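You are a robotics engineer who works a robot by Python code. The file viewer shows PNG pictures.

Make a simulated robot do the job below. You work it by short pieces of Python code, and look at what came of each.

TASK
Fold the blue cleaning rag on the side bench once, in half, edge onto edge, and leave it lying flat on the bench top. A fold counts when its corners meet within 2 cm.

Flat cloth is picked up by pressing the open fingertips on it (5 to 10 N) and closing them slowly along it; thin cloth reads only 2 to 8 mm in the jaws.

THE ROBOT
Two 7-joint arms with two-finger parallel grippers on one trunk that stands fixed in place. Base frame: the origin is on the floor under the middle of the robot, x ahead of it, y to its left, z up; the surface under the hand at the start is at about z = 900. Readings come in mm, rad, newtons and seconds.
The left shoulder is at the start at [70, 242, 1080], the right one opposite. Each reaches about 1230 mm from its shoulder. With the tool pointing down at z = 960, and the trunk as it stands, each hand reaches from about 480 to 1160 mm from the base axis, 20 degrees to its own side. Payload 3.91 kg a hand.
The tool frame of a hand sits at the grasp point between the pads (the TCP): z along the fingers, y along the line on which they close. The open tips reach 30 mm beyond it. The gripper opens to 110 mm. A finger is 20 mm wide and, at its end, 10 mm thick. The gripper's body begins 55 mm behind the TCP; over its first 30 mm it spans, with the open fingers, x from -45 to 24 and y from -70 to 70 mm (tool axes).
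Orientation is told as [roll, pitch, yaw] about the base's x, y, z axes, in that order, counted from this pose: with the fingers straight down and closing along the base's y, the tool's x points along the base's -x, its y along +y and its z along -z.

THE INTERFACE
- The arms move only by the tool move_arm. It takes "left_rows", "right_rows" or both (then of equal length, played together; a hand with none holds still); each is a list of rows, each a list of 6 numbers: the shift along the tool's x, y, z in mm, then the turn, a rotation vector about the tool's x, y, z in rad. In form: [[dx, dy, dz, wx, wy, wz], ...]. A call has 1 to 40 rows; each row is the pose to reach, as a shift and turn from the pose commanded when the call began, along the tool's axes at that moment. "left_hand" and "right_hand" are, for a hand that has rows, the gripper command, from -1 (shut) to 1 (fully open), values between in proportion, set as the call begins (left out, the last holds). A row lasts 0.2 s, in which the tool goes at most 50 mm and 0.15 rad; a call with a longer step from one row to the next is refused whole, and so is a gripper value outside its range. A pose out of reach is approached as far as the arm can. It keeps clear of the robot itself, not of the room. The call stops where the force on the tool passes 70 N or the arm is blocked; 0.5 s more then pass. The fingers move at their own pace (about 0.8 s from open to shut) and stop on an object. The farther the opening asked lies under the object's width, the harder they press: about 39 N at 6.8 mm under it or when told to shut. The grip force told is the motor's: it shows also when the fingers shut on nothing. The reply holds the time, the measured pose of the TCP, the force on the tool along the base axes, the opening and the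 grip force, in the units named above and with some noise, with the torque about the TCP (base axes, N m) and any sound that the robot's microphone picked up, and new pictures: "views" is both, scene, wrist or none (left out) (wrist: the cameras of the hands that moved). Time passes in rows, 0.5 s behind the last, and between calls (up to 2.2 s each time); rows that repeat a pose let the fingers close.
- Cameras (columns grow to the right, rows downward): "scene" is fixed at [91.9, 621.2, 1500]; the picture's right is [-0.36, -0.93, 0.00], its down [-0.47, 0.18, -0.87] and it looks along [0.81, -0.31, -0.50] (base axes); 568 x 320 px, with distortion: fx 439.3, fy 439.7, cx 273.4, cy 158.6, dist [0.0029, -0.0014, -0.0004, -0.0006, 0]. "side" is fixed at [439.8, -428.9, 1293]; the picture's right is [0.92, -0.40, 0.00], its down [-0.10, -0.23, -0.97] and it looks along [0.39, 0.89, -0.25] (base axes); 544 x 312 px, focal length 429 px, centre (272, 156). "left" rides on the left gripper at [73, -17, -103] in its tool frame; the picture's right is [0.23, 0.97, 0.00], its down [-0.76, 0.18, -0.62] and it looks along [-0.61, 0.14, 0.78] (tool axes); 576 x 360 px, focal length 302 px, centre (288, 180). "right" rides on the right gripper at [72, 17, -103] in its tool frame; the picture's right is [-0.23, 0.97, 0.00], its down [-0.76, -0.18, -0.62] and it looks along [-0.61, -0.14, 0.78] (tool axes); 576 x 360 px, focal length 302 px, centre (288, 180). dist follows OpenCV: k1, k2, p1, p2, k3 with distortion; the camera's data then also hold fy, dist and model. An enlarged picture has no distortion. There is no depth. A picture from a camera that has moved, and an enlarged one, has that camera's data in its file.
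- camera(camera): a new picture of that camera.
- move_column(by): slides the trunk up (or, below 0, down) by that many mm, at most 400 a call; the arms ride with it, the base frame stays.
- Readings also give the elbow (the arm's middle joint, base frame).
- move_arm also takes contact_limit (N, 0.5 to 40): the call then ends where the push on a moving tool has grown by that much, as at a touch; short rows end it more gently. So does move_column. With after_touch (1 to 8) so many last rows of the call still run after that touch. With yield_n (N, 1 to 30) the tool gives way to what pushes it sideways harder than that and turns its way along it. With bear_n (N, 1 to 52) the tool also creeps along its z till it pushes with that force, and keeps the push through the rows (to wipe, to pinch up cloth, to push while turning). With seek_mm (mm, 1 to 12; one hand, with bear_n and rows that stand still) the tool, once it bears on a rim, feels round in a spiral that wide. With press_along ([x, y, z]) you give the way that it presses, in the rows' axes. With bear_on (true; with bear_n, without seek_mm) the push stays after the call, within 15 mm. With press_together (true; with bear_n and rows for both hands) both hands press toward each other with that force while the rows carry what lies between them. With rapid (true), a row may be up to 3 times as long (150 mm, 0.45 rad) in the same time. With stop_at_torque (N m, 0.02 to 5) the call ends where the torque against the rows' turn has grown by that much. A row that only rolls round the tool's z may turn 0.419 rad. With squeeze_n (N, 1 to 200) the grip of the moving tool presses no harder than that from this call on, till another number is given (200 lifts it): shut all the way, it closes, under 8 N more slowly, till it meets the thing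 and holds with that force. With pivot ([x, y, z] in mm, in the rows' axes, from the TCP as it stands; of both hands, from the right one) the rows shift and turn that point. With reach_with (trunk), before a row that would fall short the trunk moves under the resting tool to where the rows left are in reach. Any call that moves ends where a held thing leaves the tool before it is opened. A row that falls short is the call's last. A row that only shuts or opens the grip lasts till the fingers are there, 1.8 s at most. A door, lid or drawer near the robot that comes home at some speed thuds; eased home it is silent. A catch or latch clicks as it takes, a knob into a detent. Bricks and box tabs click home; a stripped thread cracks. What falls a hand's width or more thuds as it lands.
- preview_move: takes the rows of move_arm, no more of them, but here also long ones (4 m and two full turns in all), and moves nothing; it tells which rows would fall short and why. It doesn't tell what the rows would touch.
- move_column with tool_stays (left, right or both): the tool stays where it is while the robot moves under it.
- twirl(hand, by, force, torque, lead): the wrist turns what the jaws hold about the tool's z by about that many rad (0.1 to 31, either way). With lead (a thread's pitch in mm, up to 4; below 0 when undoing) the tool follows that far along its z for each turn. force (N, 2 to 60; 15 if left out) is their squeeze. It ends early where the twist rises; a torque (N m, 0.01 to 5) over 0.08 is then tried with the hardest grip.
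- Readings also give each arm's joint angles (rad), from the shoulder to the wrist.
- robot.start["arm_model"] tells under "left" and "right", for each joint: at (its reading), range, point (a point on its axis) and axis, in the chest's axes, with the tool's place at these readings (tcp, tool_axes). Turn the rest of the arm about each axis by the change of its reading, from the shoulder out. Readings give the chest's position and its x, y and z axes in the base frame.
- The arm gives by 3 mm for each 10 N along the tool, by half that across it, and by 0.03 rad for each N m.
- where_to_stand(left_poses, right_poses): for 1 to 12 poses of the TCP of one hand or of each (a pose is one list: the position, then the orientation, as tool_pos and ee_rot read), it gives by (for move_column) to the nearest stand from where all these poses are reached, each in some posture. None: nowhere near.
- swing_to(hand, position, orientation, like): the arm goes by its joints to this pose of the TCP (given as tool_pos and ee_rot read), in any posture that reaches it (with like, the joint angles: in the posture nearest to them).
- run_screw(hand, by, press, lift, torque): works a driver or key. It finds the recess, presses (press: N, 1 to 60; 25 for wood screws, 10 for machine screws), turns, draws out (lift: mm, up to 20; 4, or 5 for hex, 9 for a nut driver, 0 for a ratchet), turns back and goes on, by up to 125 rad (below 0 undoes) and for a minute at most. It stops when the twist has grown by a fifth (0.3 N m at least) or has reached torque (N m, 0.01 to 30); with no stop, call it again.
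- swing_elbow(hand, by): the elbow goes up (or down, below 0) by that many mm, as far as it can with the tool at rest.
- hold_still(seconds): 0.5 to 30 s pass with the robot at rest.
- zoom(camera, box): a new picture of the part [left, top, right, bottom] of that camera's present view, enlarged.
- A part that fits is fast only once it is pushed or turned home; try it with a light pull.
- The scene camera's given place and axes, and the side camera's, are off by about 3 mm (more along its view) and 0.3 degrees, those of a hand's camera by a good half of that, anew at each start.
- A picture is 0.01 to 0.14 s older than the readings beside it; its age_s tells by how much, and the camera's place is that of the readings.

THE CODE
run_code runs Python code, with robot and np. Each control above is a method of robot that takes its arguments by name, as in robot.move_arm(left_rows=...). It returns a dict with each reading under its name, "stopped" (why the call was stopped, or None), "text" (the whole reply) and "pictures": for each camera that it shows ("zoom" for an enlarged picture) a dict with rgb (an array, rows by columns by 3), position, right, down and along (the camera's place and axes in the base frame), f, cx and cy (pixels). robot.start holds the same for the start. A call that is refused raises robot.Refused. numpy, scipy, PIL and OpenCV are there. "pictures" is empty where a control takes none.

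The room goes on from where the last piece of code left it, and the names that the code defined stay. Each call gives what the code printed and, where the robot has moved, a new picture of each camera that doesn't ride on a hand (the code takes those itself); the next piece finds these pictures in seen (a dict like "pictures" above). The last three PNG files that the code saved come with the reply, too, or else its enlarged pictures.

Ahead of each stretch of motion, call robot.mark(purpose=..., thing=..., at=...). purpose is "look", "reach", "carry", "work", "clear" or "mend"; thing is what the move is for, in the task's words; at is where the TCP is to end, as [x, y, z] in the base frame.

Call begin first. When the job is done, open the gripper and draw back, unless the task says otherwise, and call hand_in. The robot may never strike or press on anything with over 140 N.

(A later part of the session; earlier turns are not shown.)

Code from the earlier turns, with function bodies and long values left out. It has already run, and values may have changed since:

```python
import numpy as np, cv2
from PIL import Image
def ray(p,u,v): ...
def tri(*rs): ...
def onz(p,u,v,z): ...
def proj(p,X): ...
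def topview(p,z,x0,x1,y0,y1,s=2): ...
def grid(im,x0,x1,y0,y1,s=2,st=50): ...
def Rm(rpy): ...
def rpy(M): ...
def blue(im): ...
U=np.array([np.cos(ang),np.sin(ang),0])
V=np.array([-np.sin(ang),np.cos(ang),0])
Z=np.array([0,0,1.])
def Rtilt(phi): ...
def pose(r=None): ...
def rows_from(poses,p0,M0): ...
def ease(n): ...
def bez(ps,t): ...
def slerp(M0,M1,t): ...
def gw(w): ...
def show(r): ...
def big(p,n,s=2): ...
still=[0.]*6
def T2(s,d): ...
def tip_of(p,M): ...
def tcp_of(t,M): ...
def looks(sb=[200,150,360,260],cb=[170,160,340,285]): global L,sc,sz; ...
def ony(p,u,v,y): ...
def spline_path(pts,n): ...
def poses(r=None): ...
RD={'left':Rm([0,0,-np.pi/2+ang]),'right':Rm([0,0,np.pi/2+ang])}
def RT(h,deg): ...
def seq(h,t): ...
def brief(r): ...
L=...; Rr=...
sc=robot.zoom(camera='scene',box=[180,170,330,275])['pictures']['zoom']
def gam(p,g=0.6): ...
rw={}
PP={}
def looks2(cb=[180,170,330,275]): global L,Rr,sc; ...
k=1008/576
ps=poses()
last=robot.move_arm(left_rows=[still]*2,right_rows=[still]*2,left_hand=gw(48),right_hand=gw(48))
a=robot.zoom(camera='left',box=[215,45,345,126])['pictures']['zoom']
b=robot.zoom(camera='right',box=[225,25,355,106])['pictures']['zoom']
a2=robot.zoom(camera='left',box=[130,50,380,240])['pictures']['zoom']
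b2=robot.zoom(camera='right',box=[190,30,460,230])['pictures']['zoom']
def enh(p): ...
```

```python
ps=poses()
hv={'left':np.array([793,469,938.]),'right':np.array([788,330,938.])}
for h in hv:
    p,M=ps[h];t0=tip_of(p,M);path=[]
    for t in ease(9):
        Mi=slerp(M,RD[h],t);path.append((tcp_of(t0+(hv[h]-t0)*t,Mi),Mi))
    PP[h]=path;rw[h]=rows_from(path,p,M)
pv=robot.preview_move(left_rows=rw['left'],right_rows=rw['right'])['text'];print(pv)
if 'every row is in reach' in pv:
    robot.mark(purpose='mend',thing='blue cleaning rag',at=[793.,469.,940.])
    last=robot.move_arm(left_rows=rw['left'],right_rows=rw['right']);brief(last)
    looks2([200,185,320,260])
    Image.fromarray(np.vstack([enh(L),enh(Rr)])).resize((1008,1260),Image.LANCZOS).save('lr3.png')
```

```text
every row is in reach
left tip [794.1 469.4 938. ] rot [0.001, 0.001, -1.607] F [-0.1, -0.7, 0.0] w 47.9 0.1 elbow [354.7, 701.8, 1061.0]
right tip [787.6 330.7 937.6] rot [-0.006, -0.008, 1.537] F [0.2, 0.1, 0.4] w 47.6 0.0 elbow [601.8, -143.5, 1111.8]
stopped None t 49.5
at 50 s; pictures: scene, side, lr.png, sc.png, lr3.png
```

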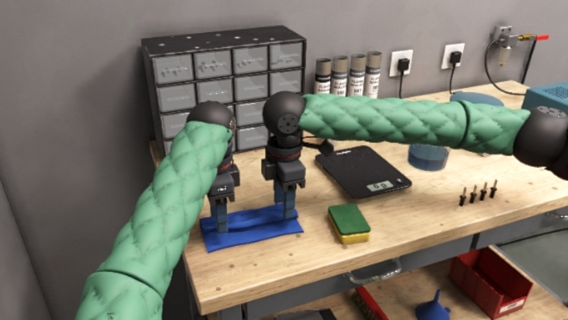

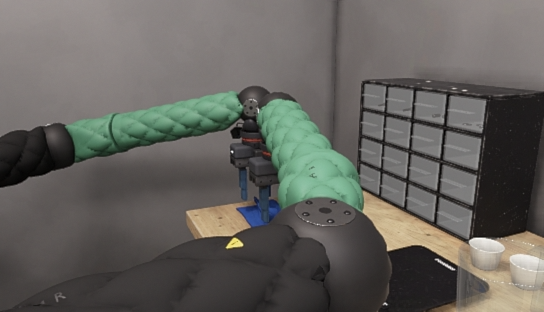

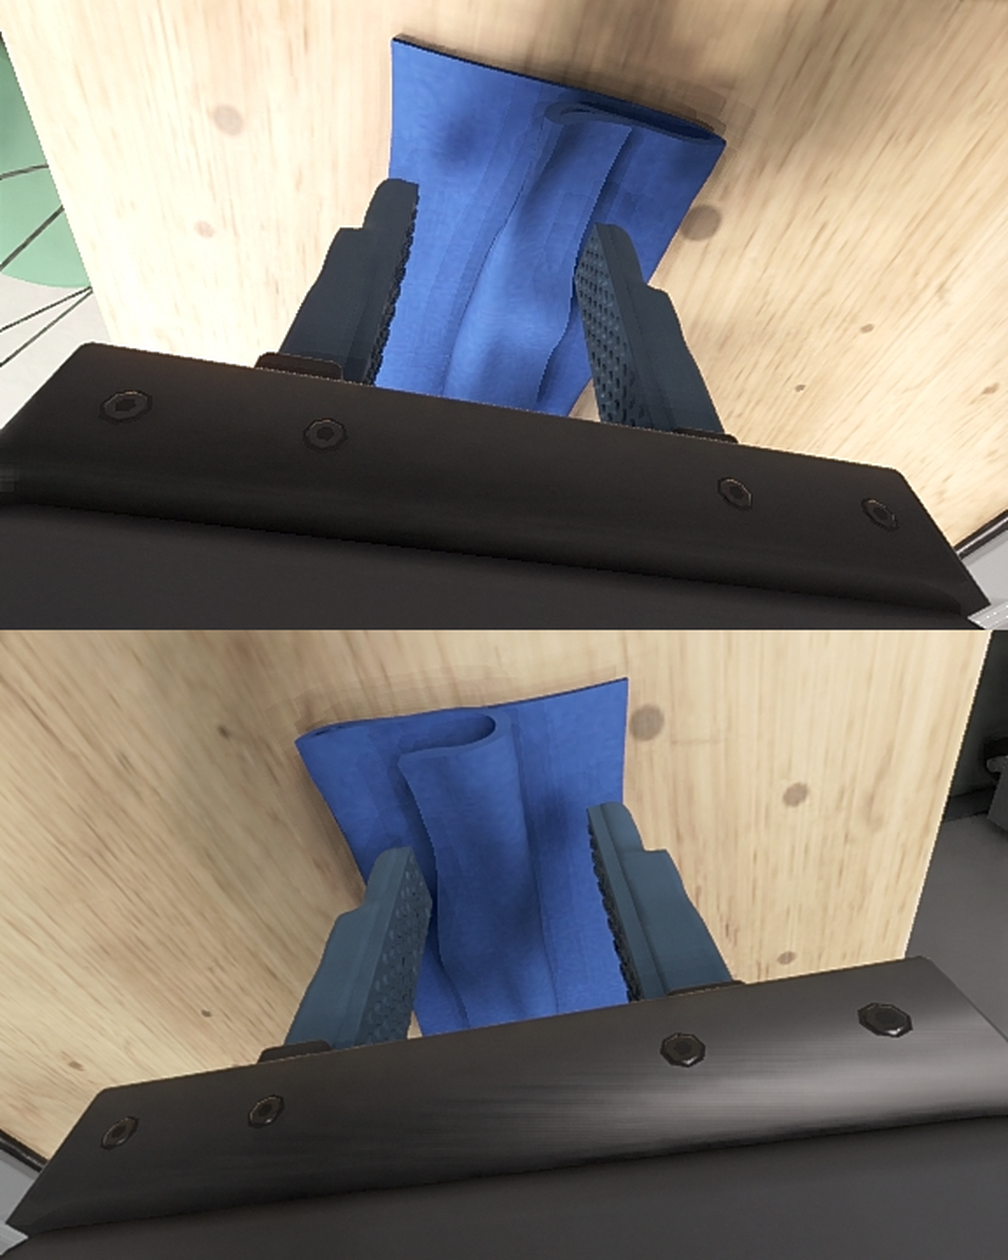

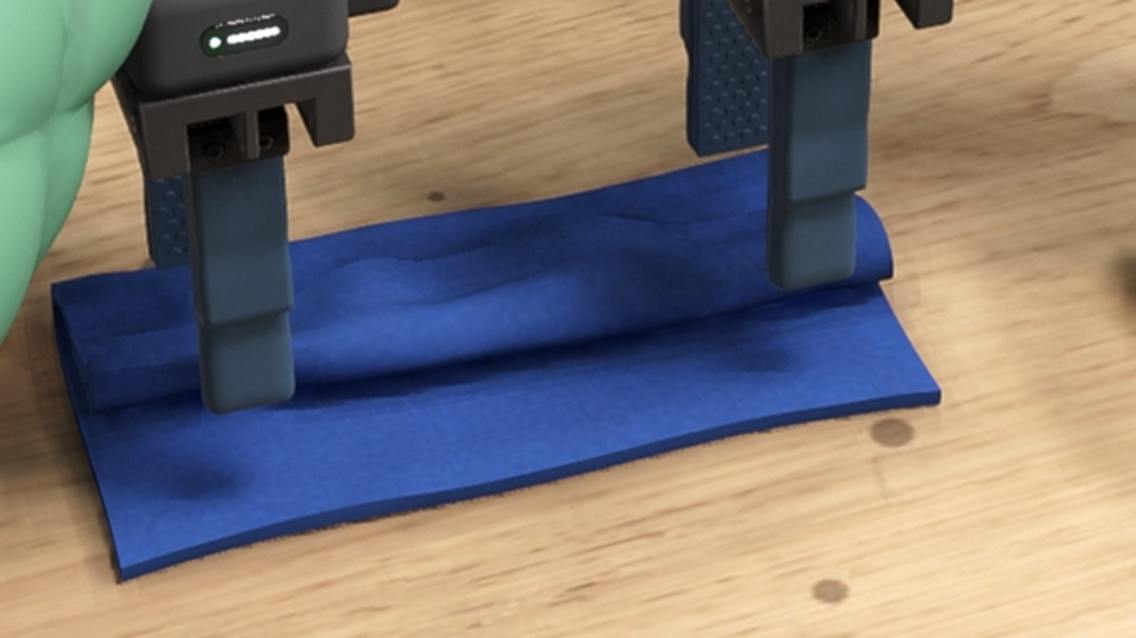

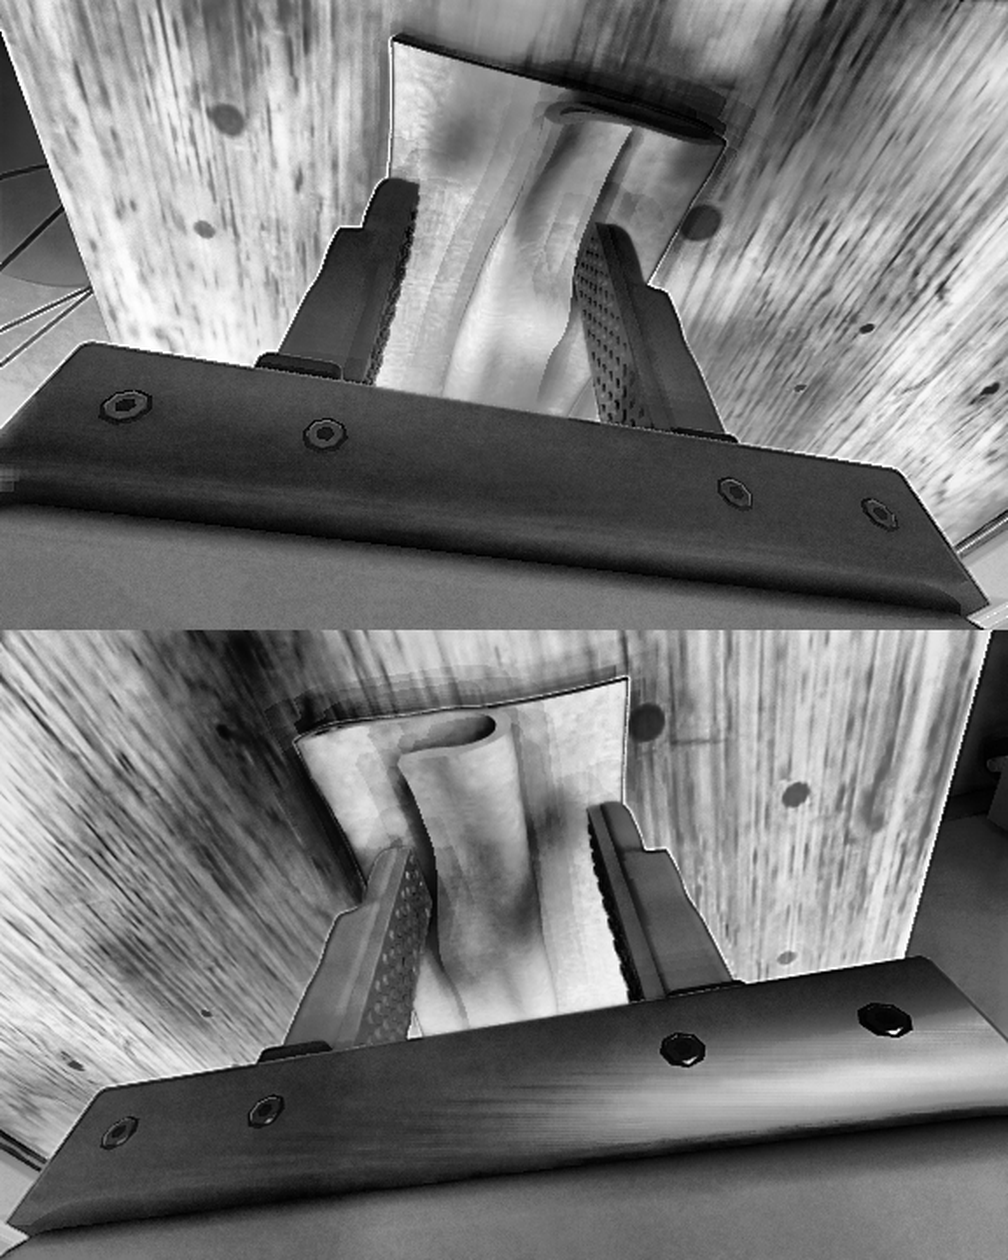

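```python
a3=robot.zoom(camera='left',box=[295,45,425,126])['pictures']['zoom']
b3=robot.zoom(camera='right',box=[165,30,295,111])['pictures']['zoom']
Image.fromarray(np.vstack([gam(a3,0.55),gam(b3,0.55)])).resize((1008,1260),Image.LANCZOS).save('lr2.png')
print('hem A',tri(ray(a,620/k,253/k),ray(L,631/k,127/k)))
print('crease A',tri(ray(a,855/k,190/k),ray(L,726/k,141/k)))
print('D',tri(ray(a2,110/k,55/k),ray(L,393/k,41/k)))
print('hem B',tri(ray(b,338/k,390/k),ray(Rr,398/k,133/k)))
print('crease B',tri(ray(b,88/k,180/k),ray(Rr,296/k,111/k)))
print('C',tri(ray(b2,800/k,103/k),ray(Rr,627/k,51/k)))
for z in (913,918):
    print('hem L',z,[onz(L,u/k,v/k,z).round(0).tolist() for u,v in [(631,127),(612,168),(597,208),(580,255)]])
    print('hem R',z,[onz(Rr,u/k,(v-630)/k,z).round(0).tolist() for u,v in [(398,763),(416,805),(433,860),(438,920),(441,965)]])
```

```text
hem A (array([824.58273469, 497.60203421, 917.15765718]), [np.float64(0.13637458678933975), np.float64(0.13637458678938055)])
crease A (array([855.99212846, 497.1158093 , 911.89548546]), [np.float64(0.6043714465783578), np.float64(0.6043714465781986)])
D (array([752.86968443, 503.24515939, 900.51293823]), [np.float64(0.16063104875602718), np.float64(0.1606310487560132)])
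hem B (array([811.13110788, 299.26375075, 921.16146366]), [np.float64(0.019487880648240346), np.float64(0.019487880648381917)])
crease B (array([838.42030157, 287.35546091, 916.188632  ]), [np.float64(0.10664889207944278), np.float64(0.10664889207946715)])
C (array([743.17665978, 299.41117078, 901.91175858]), [np.float64(0.4213645330190369), np.float64(0.42136453301893195)])
hem L 913 [[826.0, 497.0, 913.0], [824.0, 483.0, 913.0], [824.0, 469.0, 913.0], [823.0, 450.0, 913.0]]
hem R 913 [[814.0, 302.0, 913.0], [813.0, 316.0, 913.0], [815.0, 336.0, 913.0], [822.0, 360.0, 913.0], [828.0, 381.0, 913.0]]
hem L 918 [[824.0, 498.0, 918.0], [823.0, 485.0, 918.0], [822.0, 471.0, 918.0], [822.0, 453.0, 918.0]]
hem R 918 [[812.0, 300.0, 918.0], [812.0, 314.0, 918.0], [813.0, 333.0, 918.0], [820.0, 357.0, 918.0], [826.0, 377.0, 918.0]]
at 50 s; pictures: lr2.png
```

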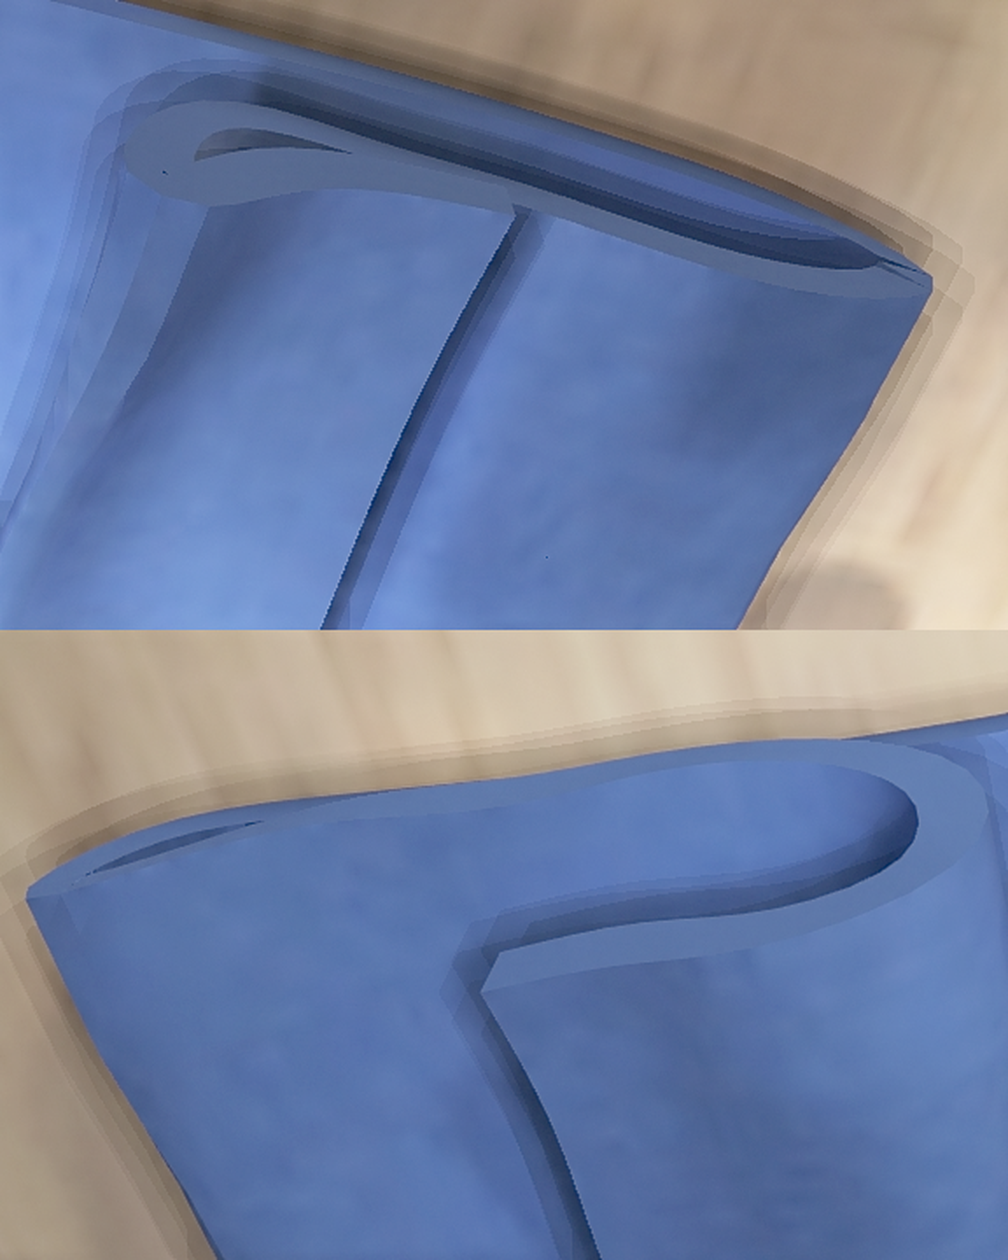

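```python
ps=poses()
WO=76
face={'left':831.,'right':822.};yy={'left':469.,'right':331.}
prof=[(0,936.5),(0,931),(0,923),(0,915),(-1,911),(-6,910),(-14,910.3),(-22,911.5),(-30,913.5),(-36,915.5),(-39,916.5)]
for h in face:
    p,M=ps[h];t0=tip_of(p,M);path=[]
    c0=np.array([face[h]-WO/2,yy[h],0])
    for i,(d,z) in enumerate(prof):
        s=min(1,(i+1)/2)
        tp=c0+U*d+Z*z; tp[:2]=t0[:2]+(tp[:2]-t0[:2])*s
        Mi=slerp(M,RD[h],s);path.append((tcp_of(tp,Mi),Mi))
    PP[h]=path;rw[h]=rows_from(path,p,M)
robot.mark(purpose='mend',thing='blue cleaning rag',at=[float(v) for v in PP['left'][-1][0]])
last=robot.move_arm(left_rows=rw['left'],right_rows=rw['right'],left_hand=gw(WO),right_hand=gw(WO));brief(last)
looks2([190,195,320,270])
```

```text
left tip [752.8 469.5 915. ] rot [-0.001, -0.001, -1.607] F [0.4, 0.1, 0.3] w 75.9 0.1 elbow [323.6, 720.9, 1053.1]
right tip [746.3 331.8 916.2] rot [-0.001, 0.005, 1.538] F [-0.7, -0.6, 0.0] w 75.5 0.0 elbow [606.3, -156.9, 1097.0]
stopped None t 52.1
at 52 s; pictures: scene, side, lr.png, sc.png
```

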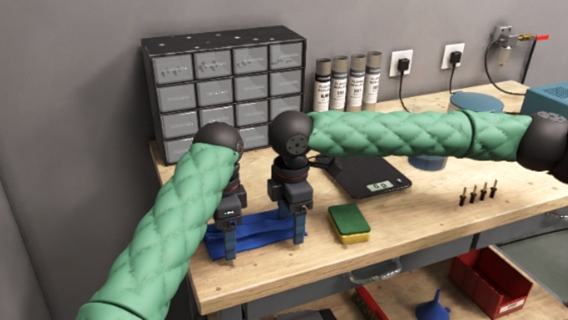

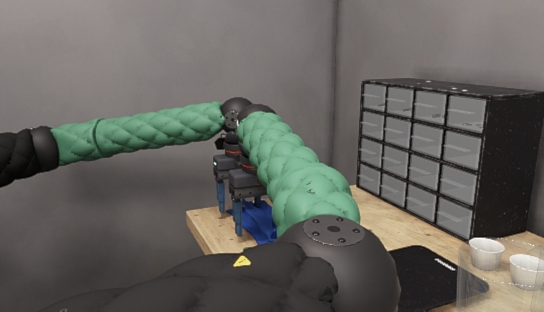

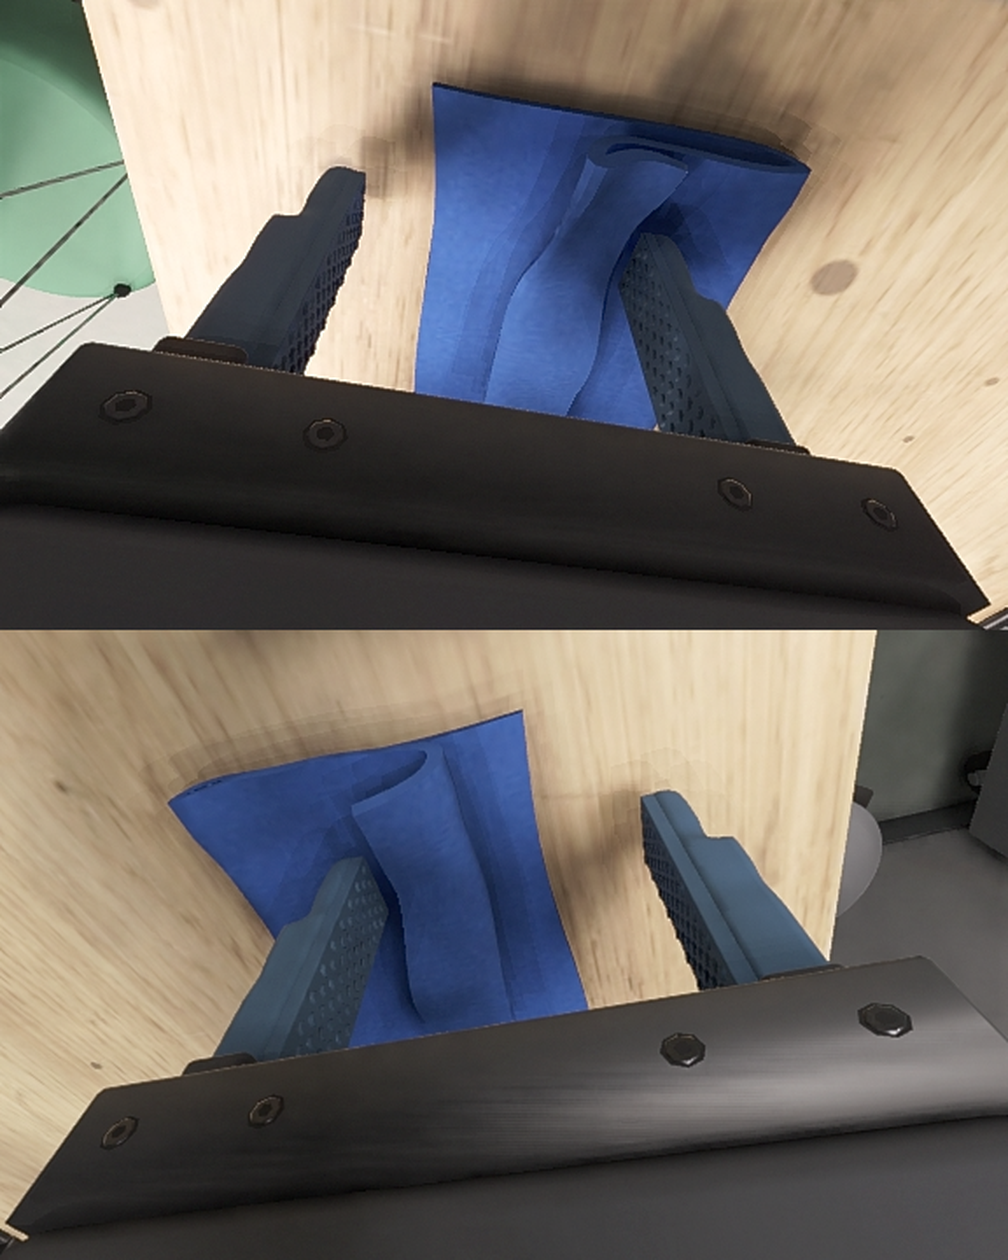

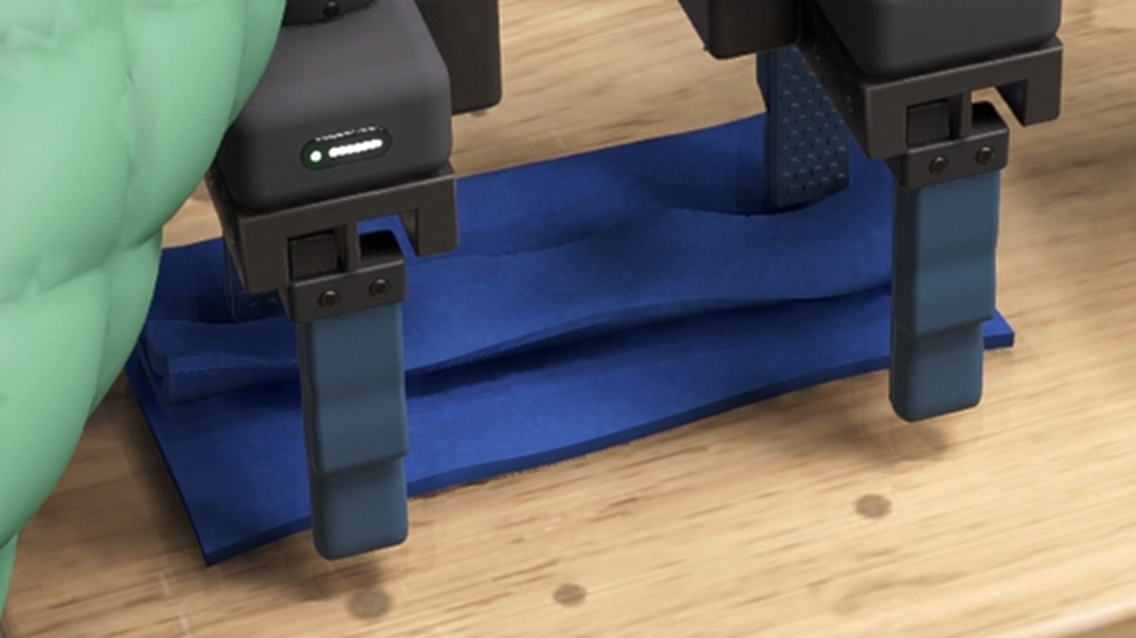

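```python
a=robot.zoom(camera='left',box=[315,65,475,165])['pictures']['zoom']
b=robot.zoom(camera='right',box=[140,55,300,175])['pictures']['zoom']
Image.fromarray(np.vstack([gam(a,0.5),gam(b,0.55)])).resize((1008,1260),Image.LANCZOS).save('lr2.png')
def LL(q,z): return onz(L,q[0]/k,q[1]/k,z).round(0)
def RR(q,z): return onz(Rr,q[0]/k,(q[1]-630)/k,z).round(0)
print('D',LL((433,86),904),'crease',LL((811,171),912),'hem',LL((688,172),920),LL((632,235),918),'front',LL((587,158),915),LL((530,270),915))
print('C',RR((522,713),904),'crease',RR((168,802),914),'hem',RR((352,808),920),RR((392,885),918),'front',RR((443,755),915),RR((485,890),915))
print('scene D',onz(sc,207/2,559/2,906.5).round(1),'C',onz(sc,1013/2,335/2,906.5).round(1))
sz=robot.zoom(camera='side',box=[205,185,295,250])['pictures']['zoom'];Image.fromarray(gam(sz,0.6)).resize((1088,624),Image.LANCZOS).save('sz.png')
```

```text
D [727. 501. 904.] crease [830. 501. 912.] hem [794. 497. 920.] [787. 476. 918.] front [769. 494. 915.] [762. 457. 915.]
C [731. 297. 904.] crease [829. 292. 914.] hem [779. 304. 920.] [779. 330. 918.] front [752. 299. 915.] [753. 341. 915.]
scene D [724.7 500.6 906.5] C [729.4 297.6 906.5]
at 52 s; pictures: lr2.png, sz.png
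```

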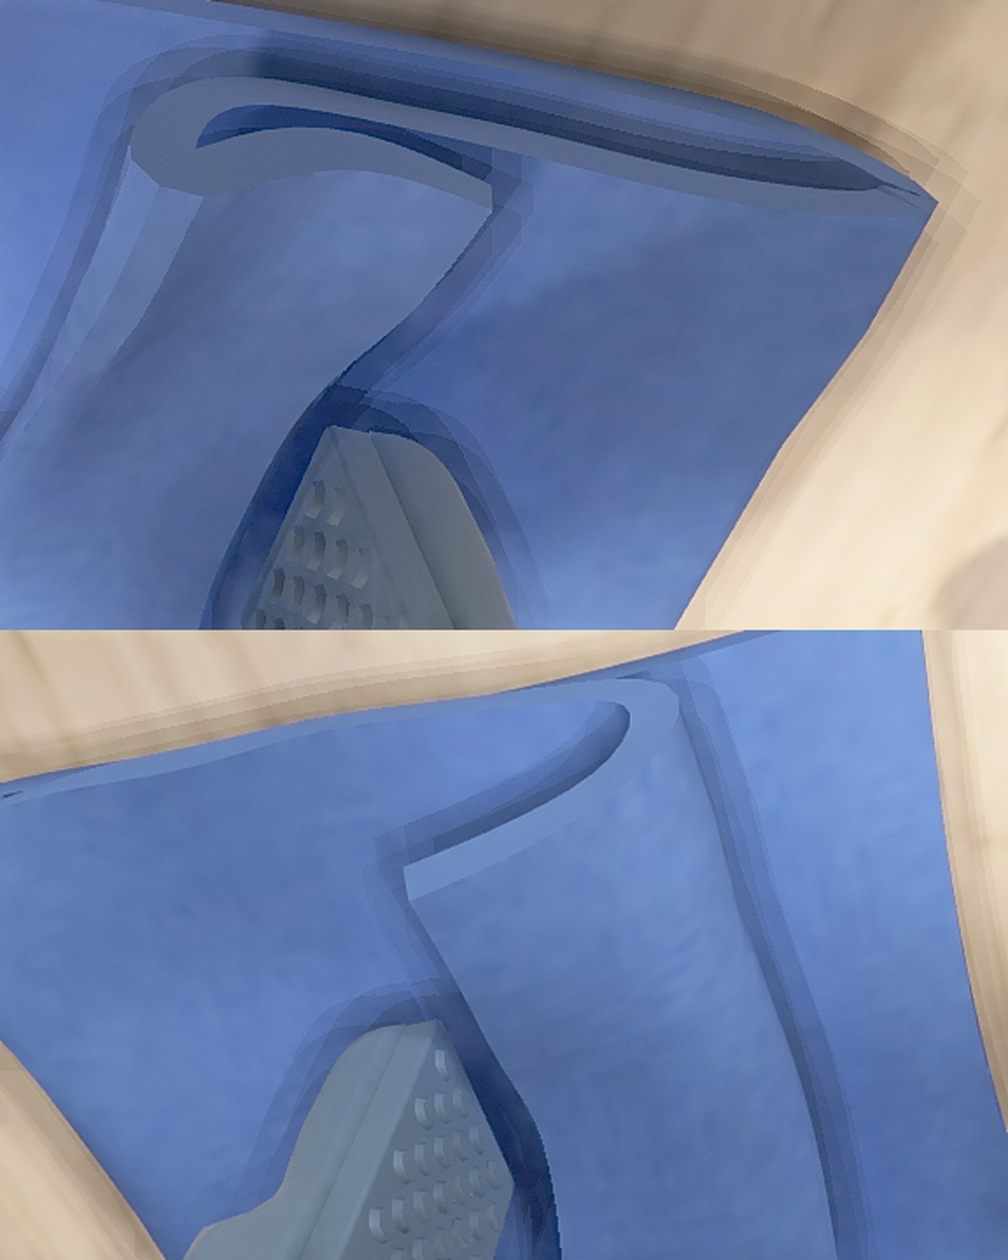

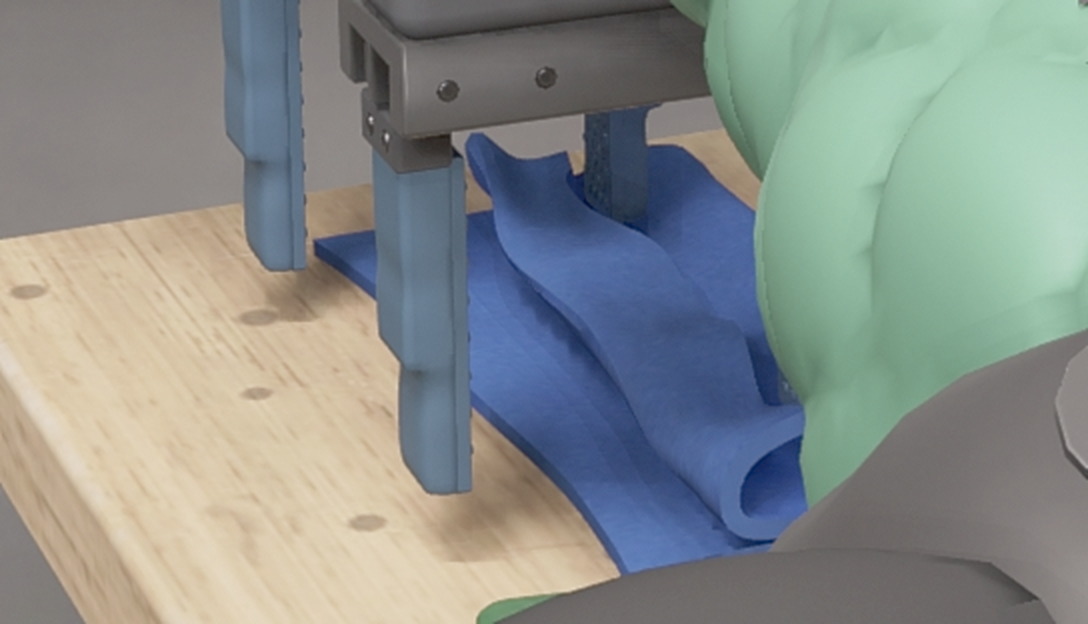

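```python
print('D',tri(ray(L,433/k,86/k),ray(sz,314/2,241/2)))
print('hem A',tri(ray(a,492/k,208/k),ray(sz,568/2,152/2)))
print('apex A',tri(ray(a,185/k,194/k),ray(sz,480/2,133/2)))
print('crease A',tri(ray(a,938/k,203/k),ray(sz,688/2,150/2)))
print('front B',tri(ray(b,680/k,75/k),ray(sz,722/2,495/2)))
for y in (300,305): print(y,[ony(sz,u/2,v/2,y).round(0).tolist() for u,v in [(722,500),(755,540),(745,455),(775,425),(802,412)]])
s3=robot.zoom(camera='scene',box=[195,205,255,250])['pictures']['zoom'];Image.fromarray(gam(s3,0.5)).resize((1136,638),Image.LANCZOS).save('sc.png')
s4=robot.zoom(camera='side',box=[228,195,273,222])['pictures']['zoom'];Image.fromarray(gam(s4,0.5)).resize((1088,624),Image.LANCZOS).save('sz.png')
```

```text
D (array([727.51601982, 502.26508667, 908.91608039]), [np.float64(0.08119885712339185), np.float64(0.08119885712340442)])
hem A (array([793.57295112, 498.31131901, 923.53600562]), [np.float64(1.0935403455896318), np.float64(1.093540345589731)])
apex A (array([770.0378215 , 498.57991524, 932.27331095]), [np.float64(0.9196624689758591), np.float64(0.9196624689758668)])
crease A (array([828.33656163, 502.47427094, 917.04050056]), [np.float64(1.4993255557867429), np.float64(1.4993255557869307)])
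front B (array([749.98461737, 295.25470763, 924.18168257]), [np.float64(0.205492472128041), np.float64(0.2054924721278002)])
300 [[752.0, 300.0, 921.0], [760.0, 300.0, 910.0], [757.0, 300.0, 930.0], [764.0, 300.0, 935.0], [771.0, 300.0, 937.0]]
305 [[754.0, 305.0, 918.0], [762.0, 305.0, 907.0], [760.0, 305.0, 927.0], [767.0, 305.0, 933.0], [773.0, 305.0, 935.0]]
at 52 s; pictures: sc.png, sz.png
```

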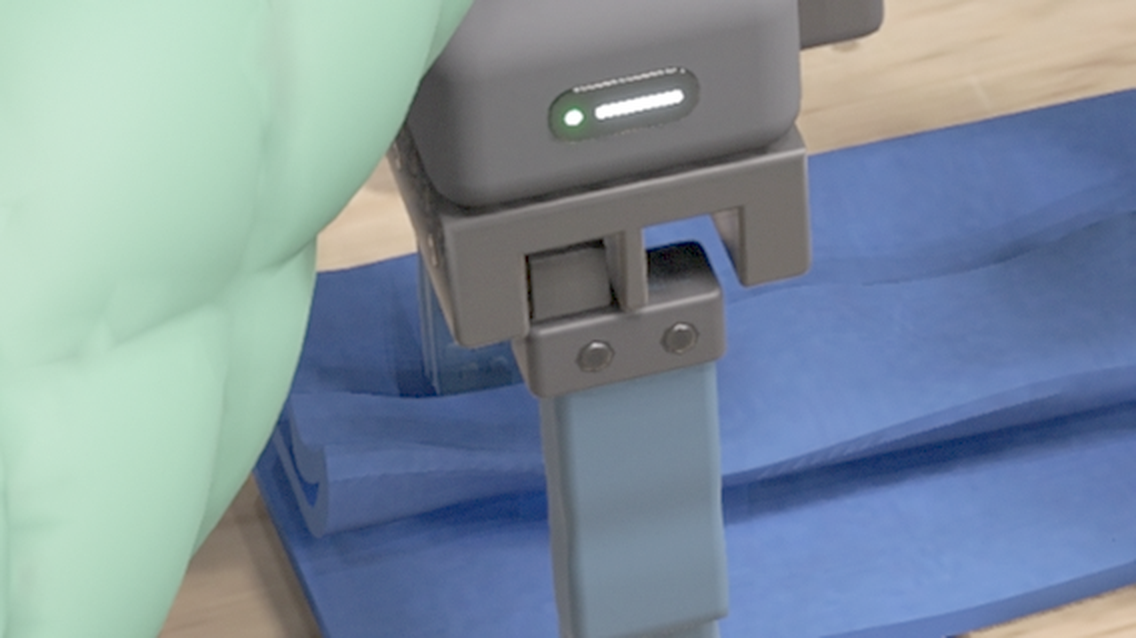

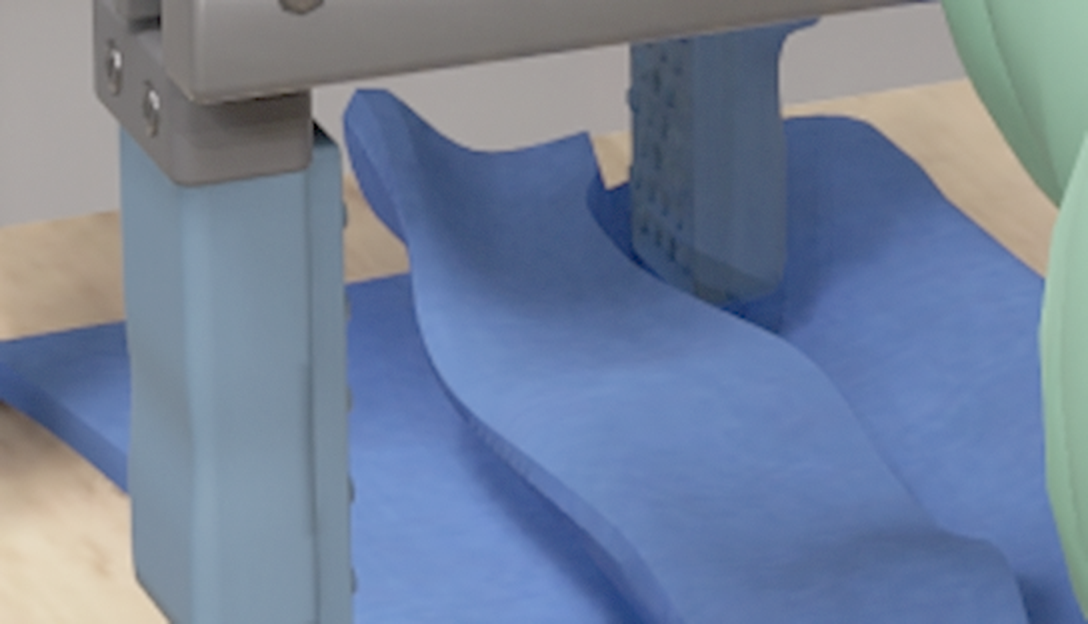

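```python
ps=poses()
prof=[(-2,2),(-6,6),(-11,11),(-17,15),(-22,17.5),(-25,18.5)]
for h in ('left','right'):
    p,M=ps[h];s=1 if h=='left' else 0.8
    PP[h]=[(p+U*d+Z*z*s,M) for d,z in prof];rw[h]=rows_from(PP[h],p,M)
robot.mark(purpose='mend',thing='blue cleaning rag',at=[float(v) for v in PP['left'][-1][0]])
last=robot.move_arm(left_rows=rw['left'],right_rows=rw['right']);brief(last)
looks2([190,195,320,270])
sz=robot.zoom(camera='side',box=[205,185,295,250])['pictures']['zoom'];Image.fromarray(gam(sz,0.6)).resize((1088,624),Image.LANCZOS).save('sz.png')
```

```text
left tip [727.3 470.9 933.9] rot [0.001, -0.001, -1.607] F [0.1, 0.1, -0.4] w 75.9 0.0 elbow [305.0, 730.0, 1059.8]
right tip [720.2 331.8 931.2] rot [-0.001, 0.005, 1.538] F [-0.1, -0.2, 1.2] w 75.5 0.0 elbow [604.3, -157.8, 1101.7]
stopped None t 53.7
at 54 s; pictures: scene, side, lr.png, sc.png, sz.png
```

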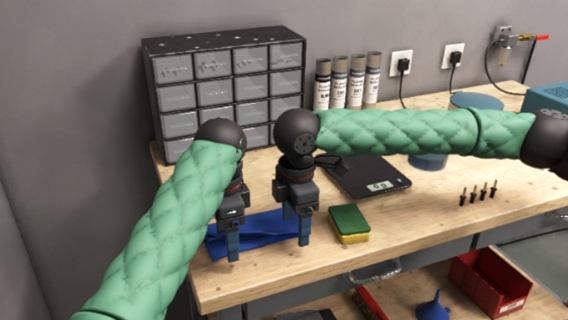

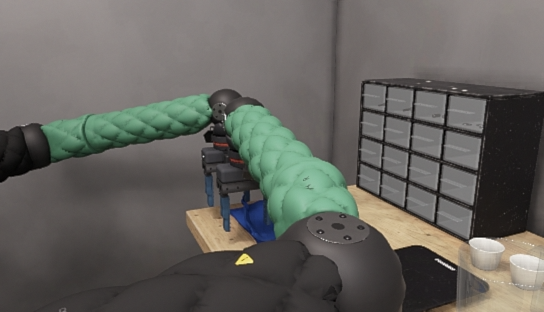

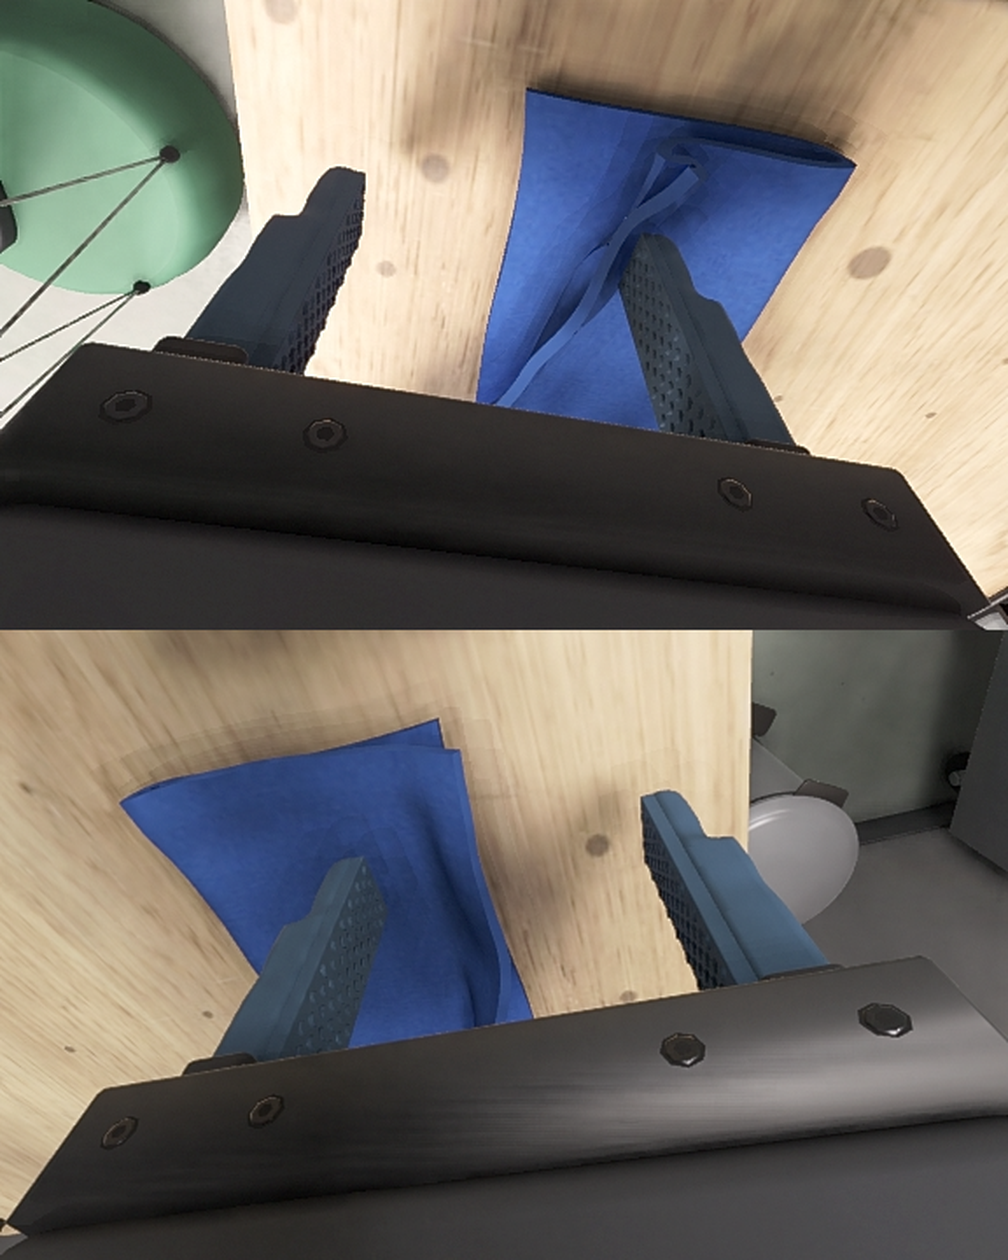

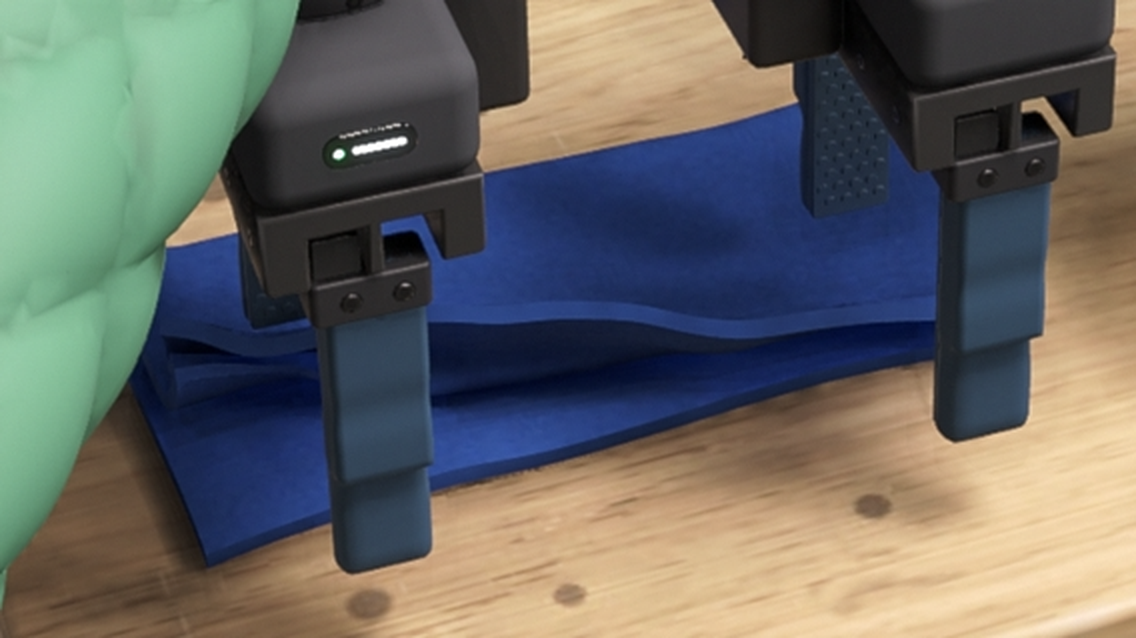

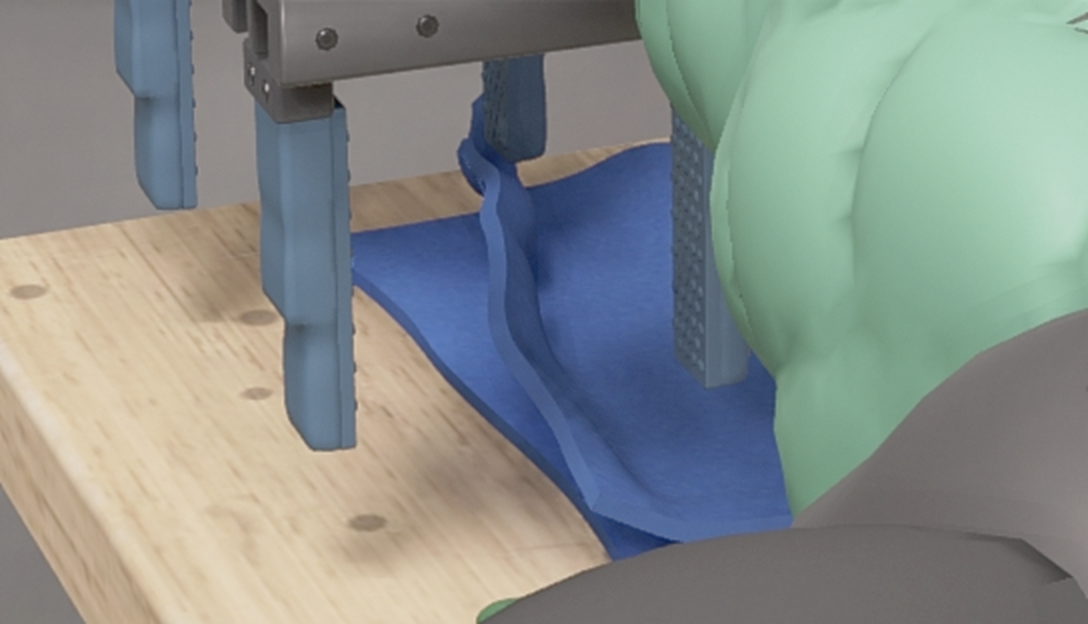

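```python
a=robot.zoom(camera='left',box=[340,65,440,145])['pictures']['zoom']
Image.fromarray(gam(a,0.45)).resize((1152,720),Image.LANCZOS).save('l.png')
s3=robot.zoom(camera='scene',box=[198,222,243,250])['pictures']['zoom'];Image.fromarray(gam(s3,0.45)).resize((1136,638),Image.LANCZOS).save('sc.png')
s4=robot.zoom(camera='side',box=[225,192,275,222])['pictures']['zoom'];Image.fromarray(gam(s4,0.5)).resize((1088,624),Image.LANCZOS).save('sz.png')
```

```text
at 54 s; pictures: l.png, sc.png, sz.png
```

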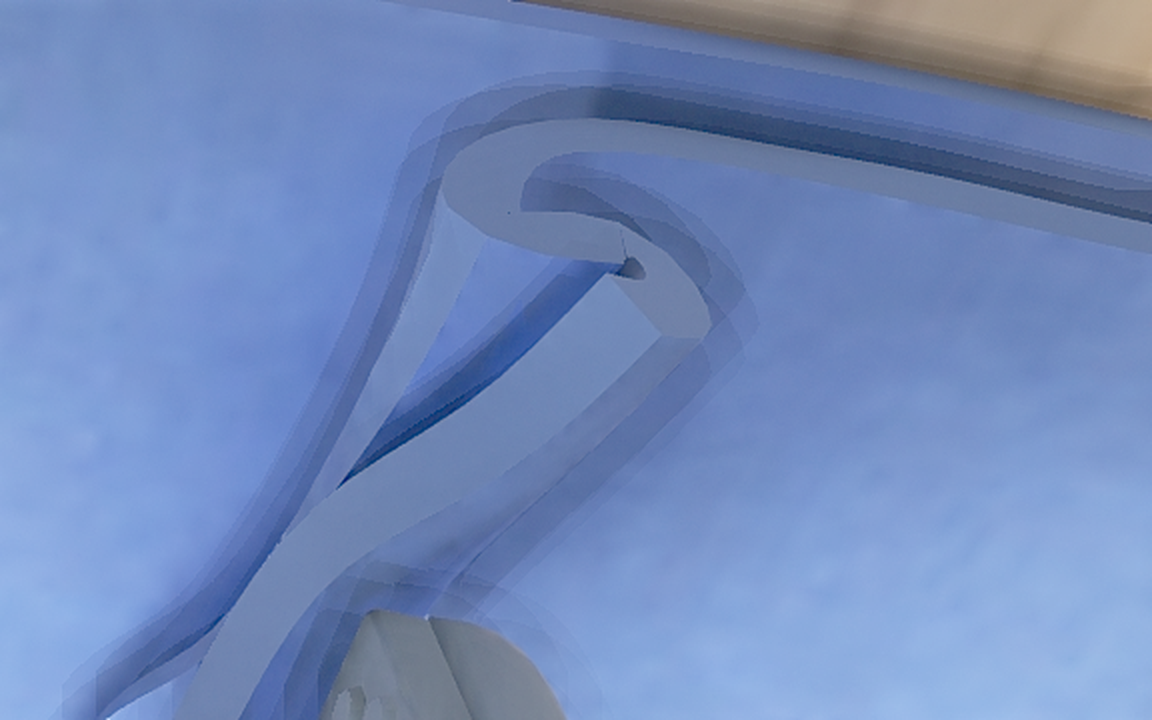

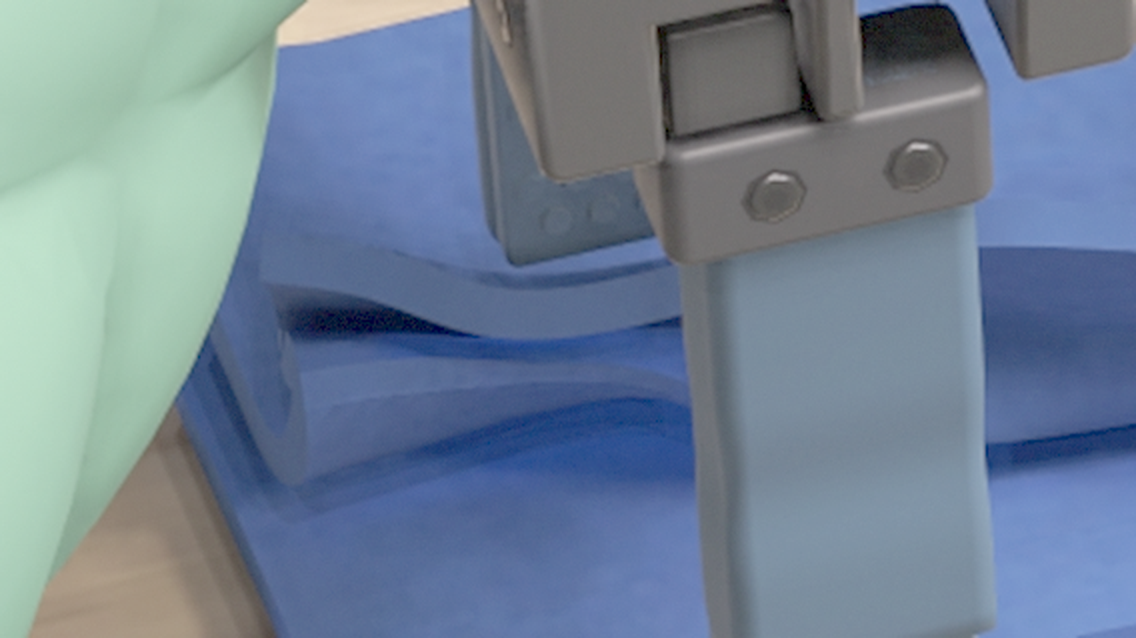

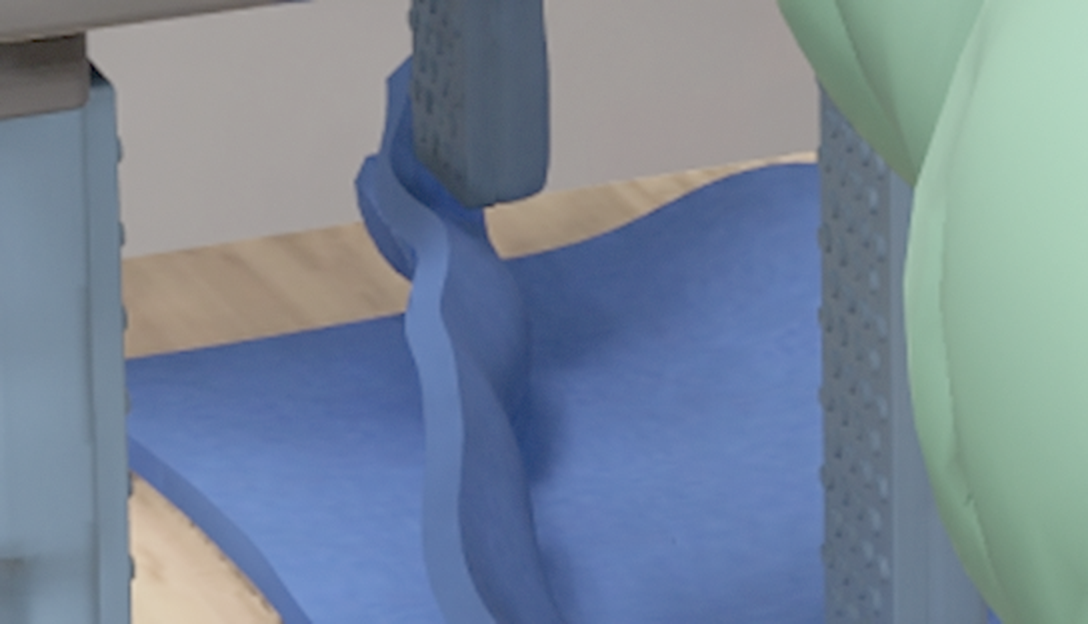

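```python
def t3(qa=None,qs=None,qd=None):
    rs=[]
    if qa: rs.append(ray(a,qa[0]/2,qa[1]/2))
    if qs: rs.append(ray(s3,qs[0]/2,qs[1]/2))
    if qd: rs.append(ray(s4,qd[0]/2,qd[1]/2))
    x,e=tri(*rs);return x.round(1),np.round(e,1)
print('corner front top',t3((608,275),(263,280)),t3((608,275),None,(388,80)))
print('valley',t3((625,262),(287,335)))
print('apex',t3((470,225),(303,385)),t3((470,225),None,(368,160)))
# hem line by crossing the hand camera's and the scene camera's curves
ca=np.array([(635,305),(560,368),(480,428),(400,490),(330,545),(275,600),(235,665),(212,715)],float)
cs_=np.array([(262,258),(330,265),(400,288),(460,308),(520,315),(590,310),(680,295)],float)
def dense(c,n=200):
    t=np.linspace(0,len(c)-1,n);return np.c_[np.interp(t,range(len(c)),c[:,0]),np.interp(t,range(len(c)),c[:,1])]
cd=np.array([(400,68),(394,120),(395,165),(415,200),(432,235),(428,290),(425,330),(440,390),(440,500)],float)
for q in ca:
    best=min((tri(ray(a,*(q/2)),ray(s4,*(w/2))) for w in dense(cd)),key=lambda r:r[1][0]);print(q,best[0].round(1),round(best[1][0],2))
p,M=poses()['left']
print('finger tip corner in side cam',proj(s4,p+M@np.array([-10,38,30]))*2, 'scene',proj(s3,p+M@np.array([10,38,30]))*2)
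print('D',LL((527,92),904),'crease',LL((856,164),912),'C',RR((438,721),904),'B',RR((459,752),915),'crease',RR((121,802),914))
```

```text
corner front top (array([768.7, 498.9, 936.4]), array([0.9, 0.9])) (array([768.5, 500.5, 939.3]), array([1.2, 1.2]))
valley (array([774.1, 496.2, 925.3]), array([0.7, 0.7]))
apex (array([764.2, 497.2, 927.7]), array([0.8, 0.8])) (array([764.7, 498.5, 930.5]), array([1.7, 1.7]))
[635. 305.] [770.  499.  937.3] 0.03
[560. 368.] [768.2 494.6 936.1] 0.02
[480. 428.] [767.8 488.3 930.4] 0.0
[400. 490.] [767.4 481.  924. ] 0.01
[330. 545.] [765.3 476.1 922.3] 0.01
[275. 600.] [763.5 471.6 921.8] 0.01
[235. 665.] [762.  467.7 923.4] 0.02
[212. 715.] [761.2 465.  925.1] 0.02
finger tip corner in side cam [473.76346355 248.53927495] scene [484.99161069 276.42757213]
D [727. 501. 904.] crease [829. 502. 912.] C [731. 297. 904.] B [726. 304. 915.] crease [828. 292. 914.]
at 54 s; pictures: none, as the robot has not moved
```

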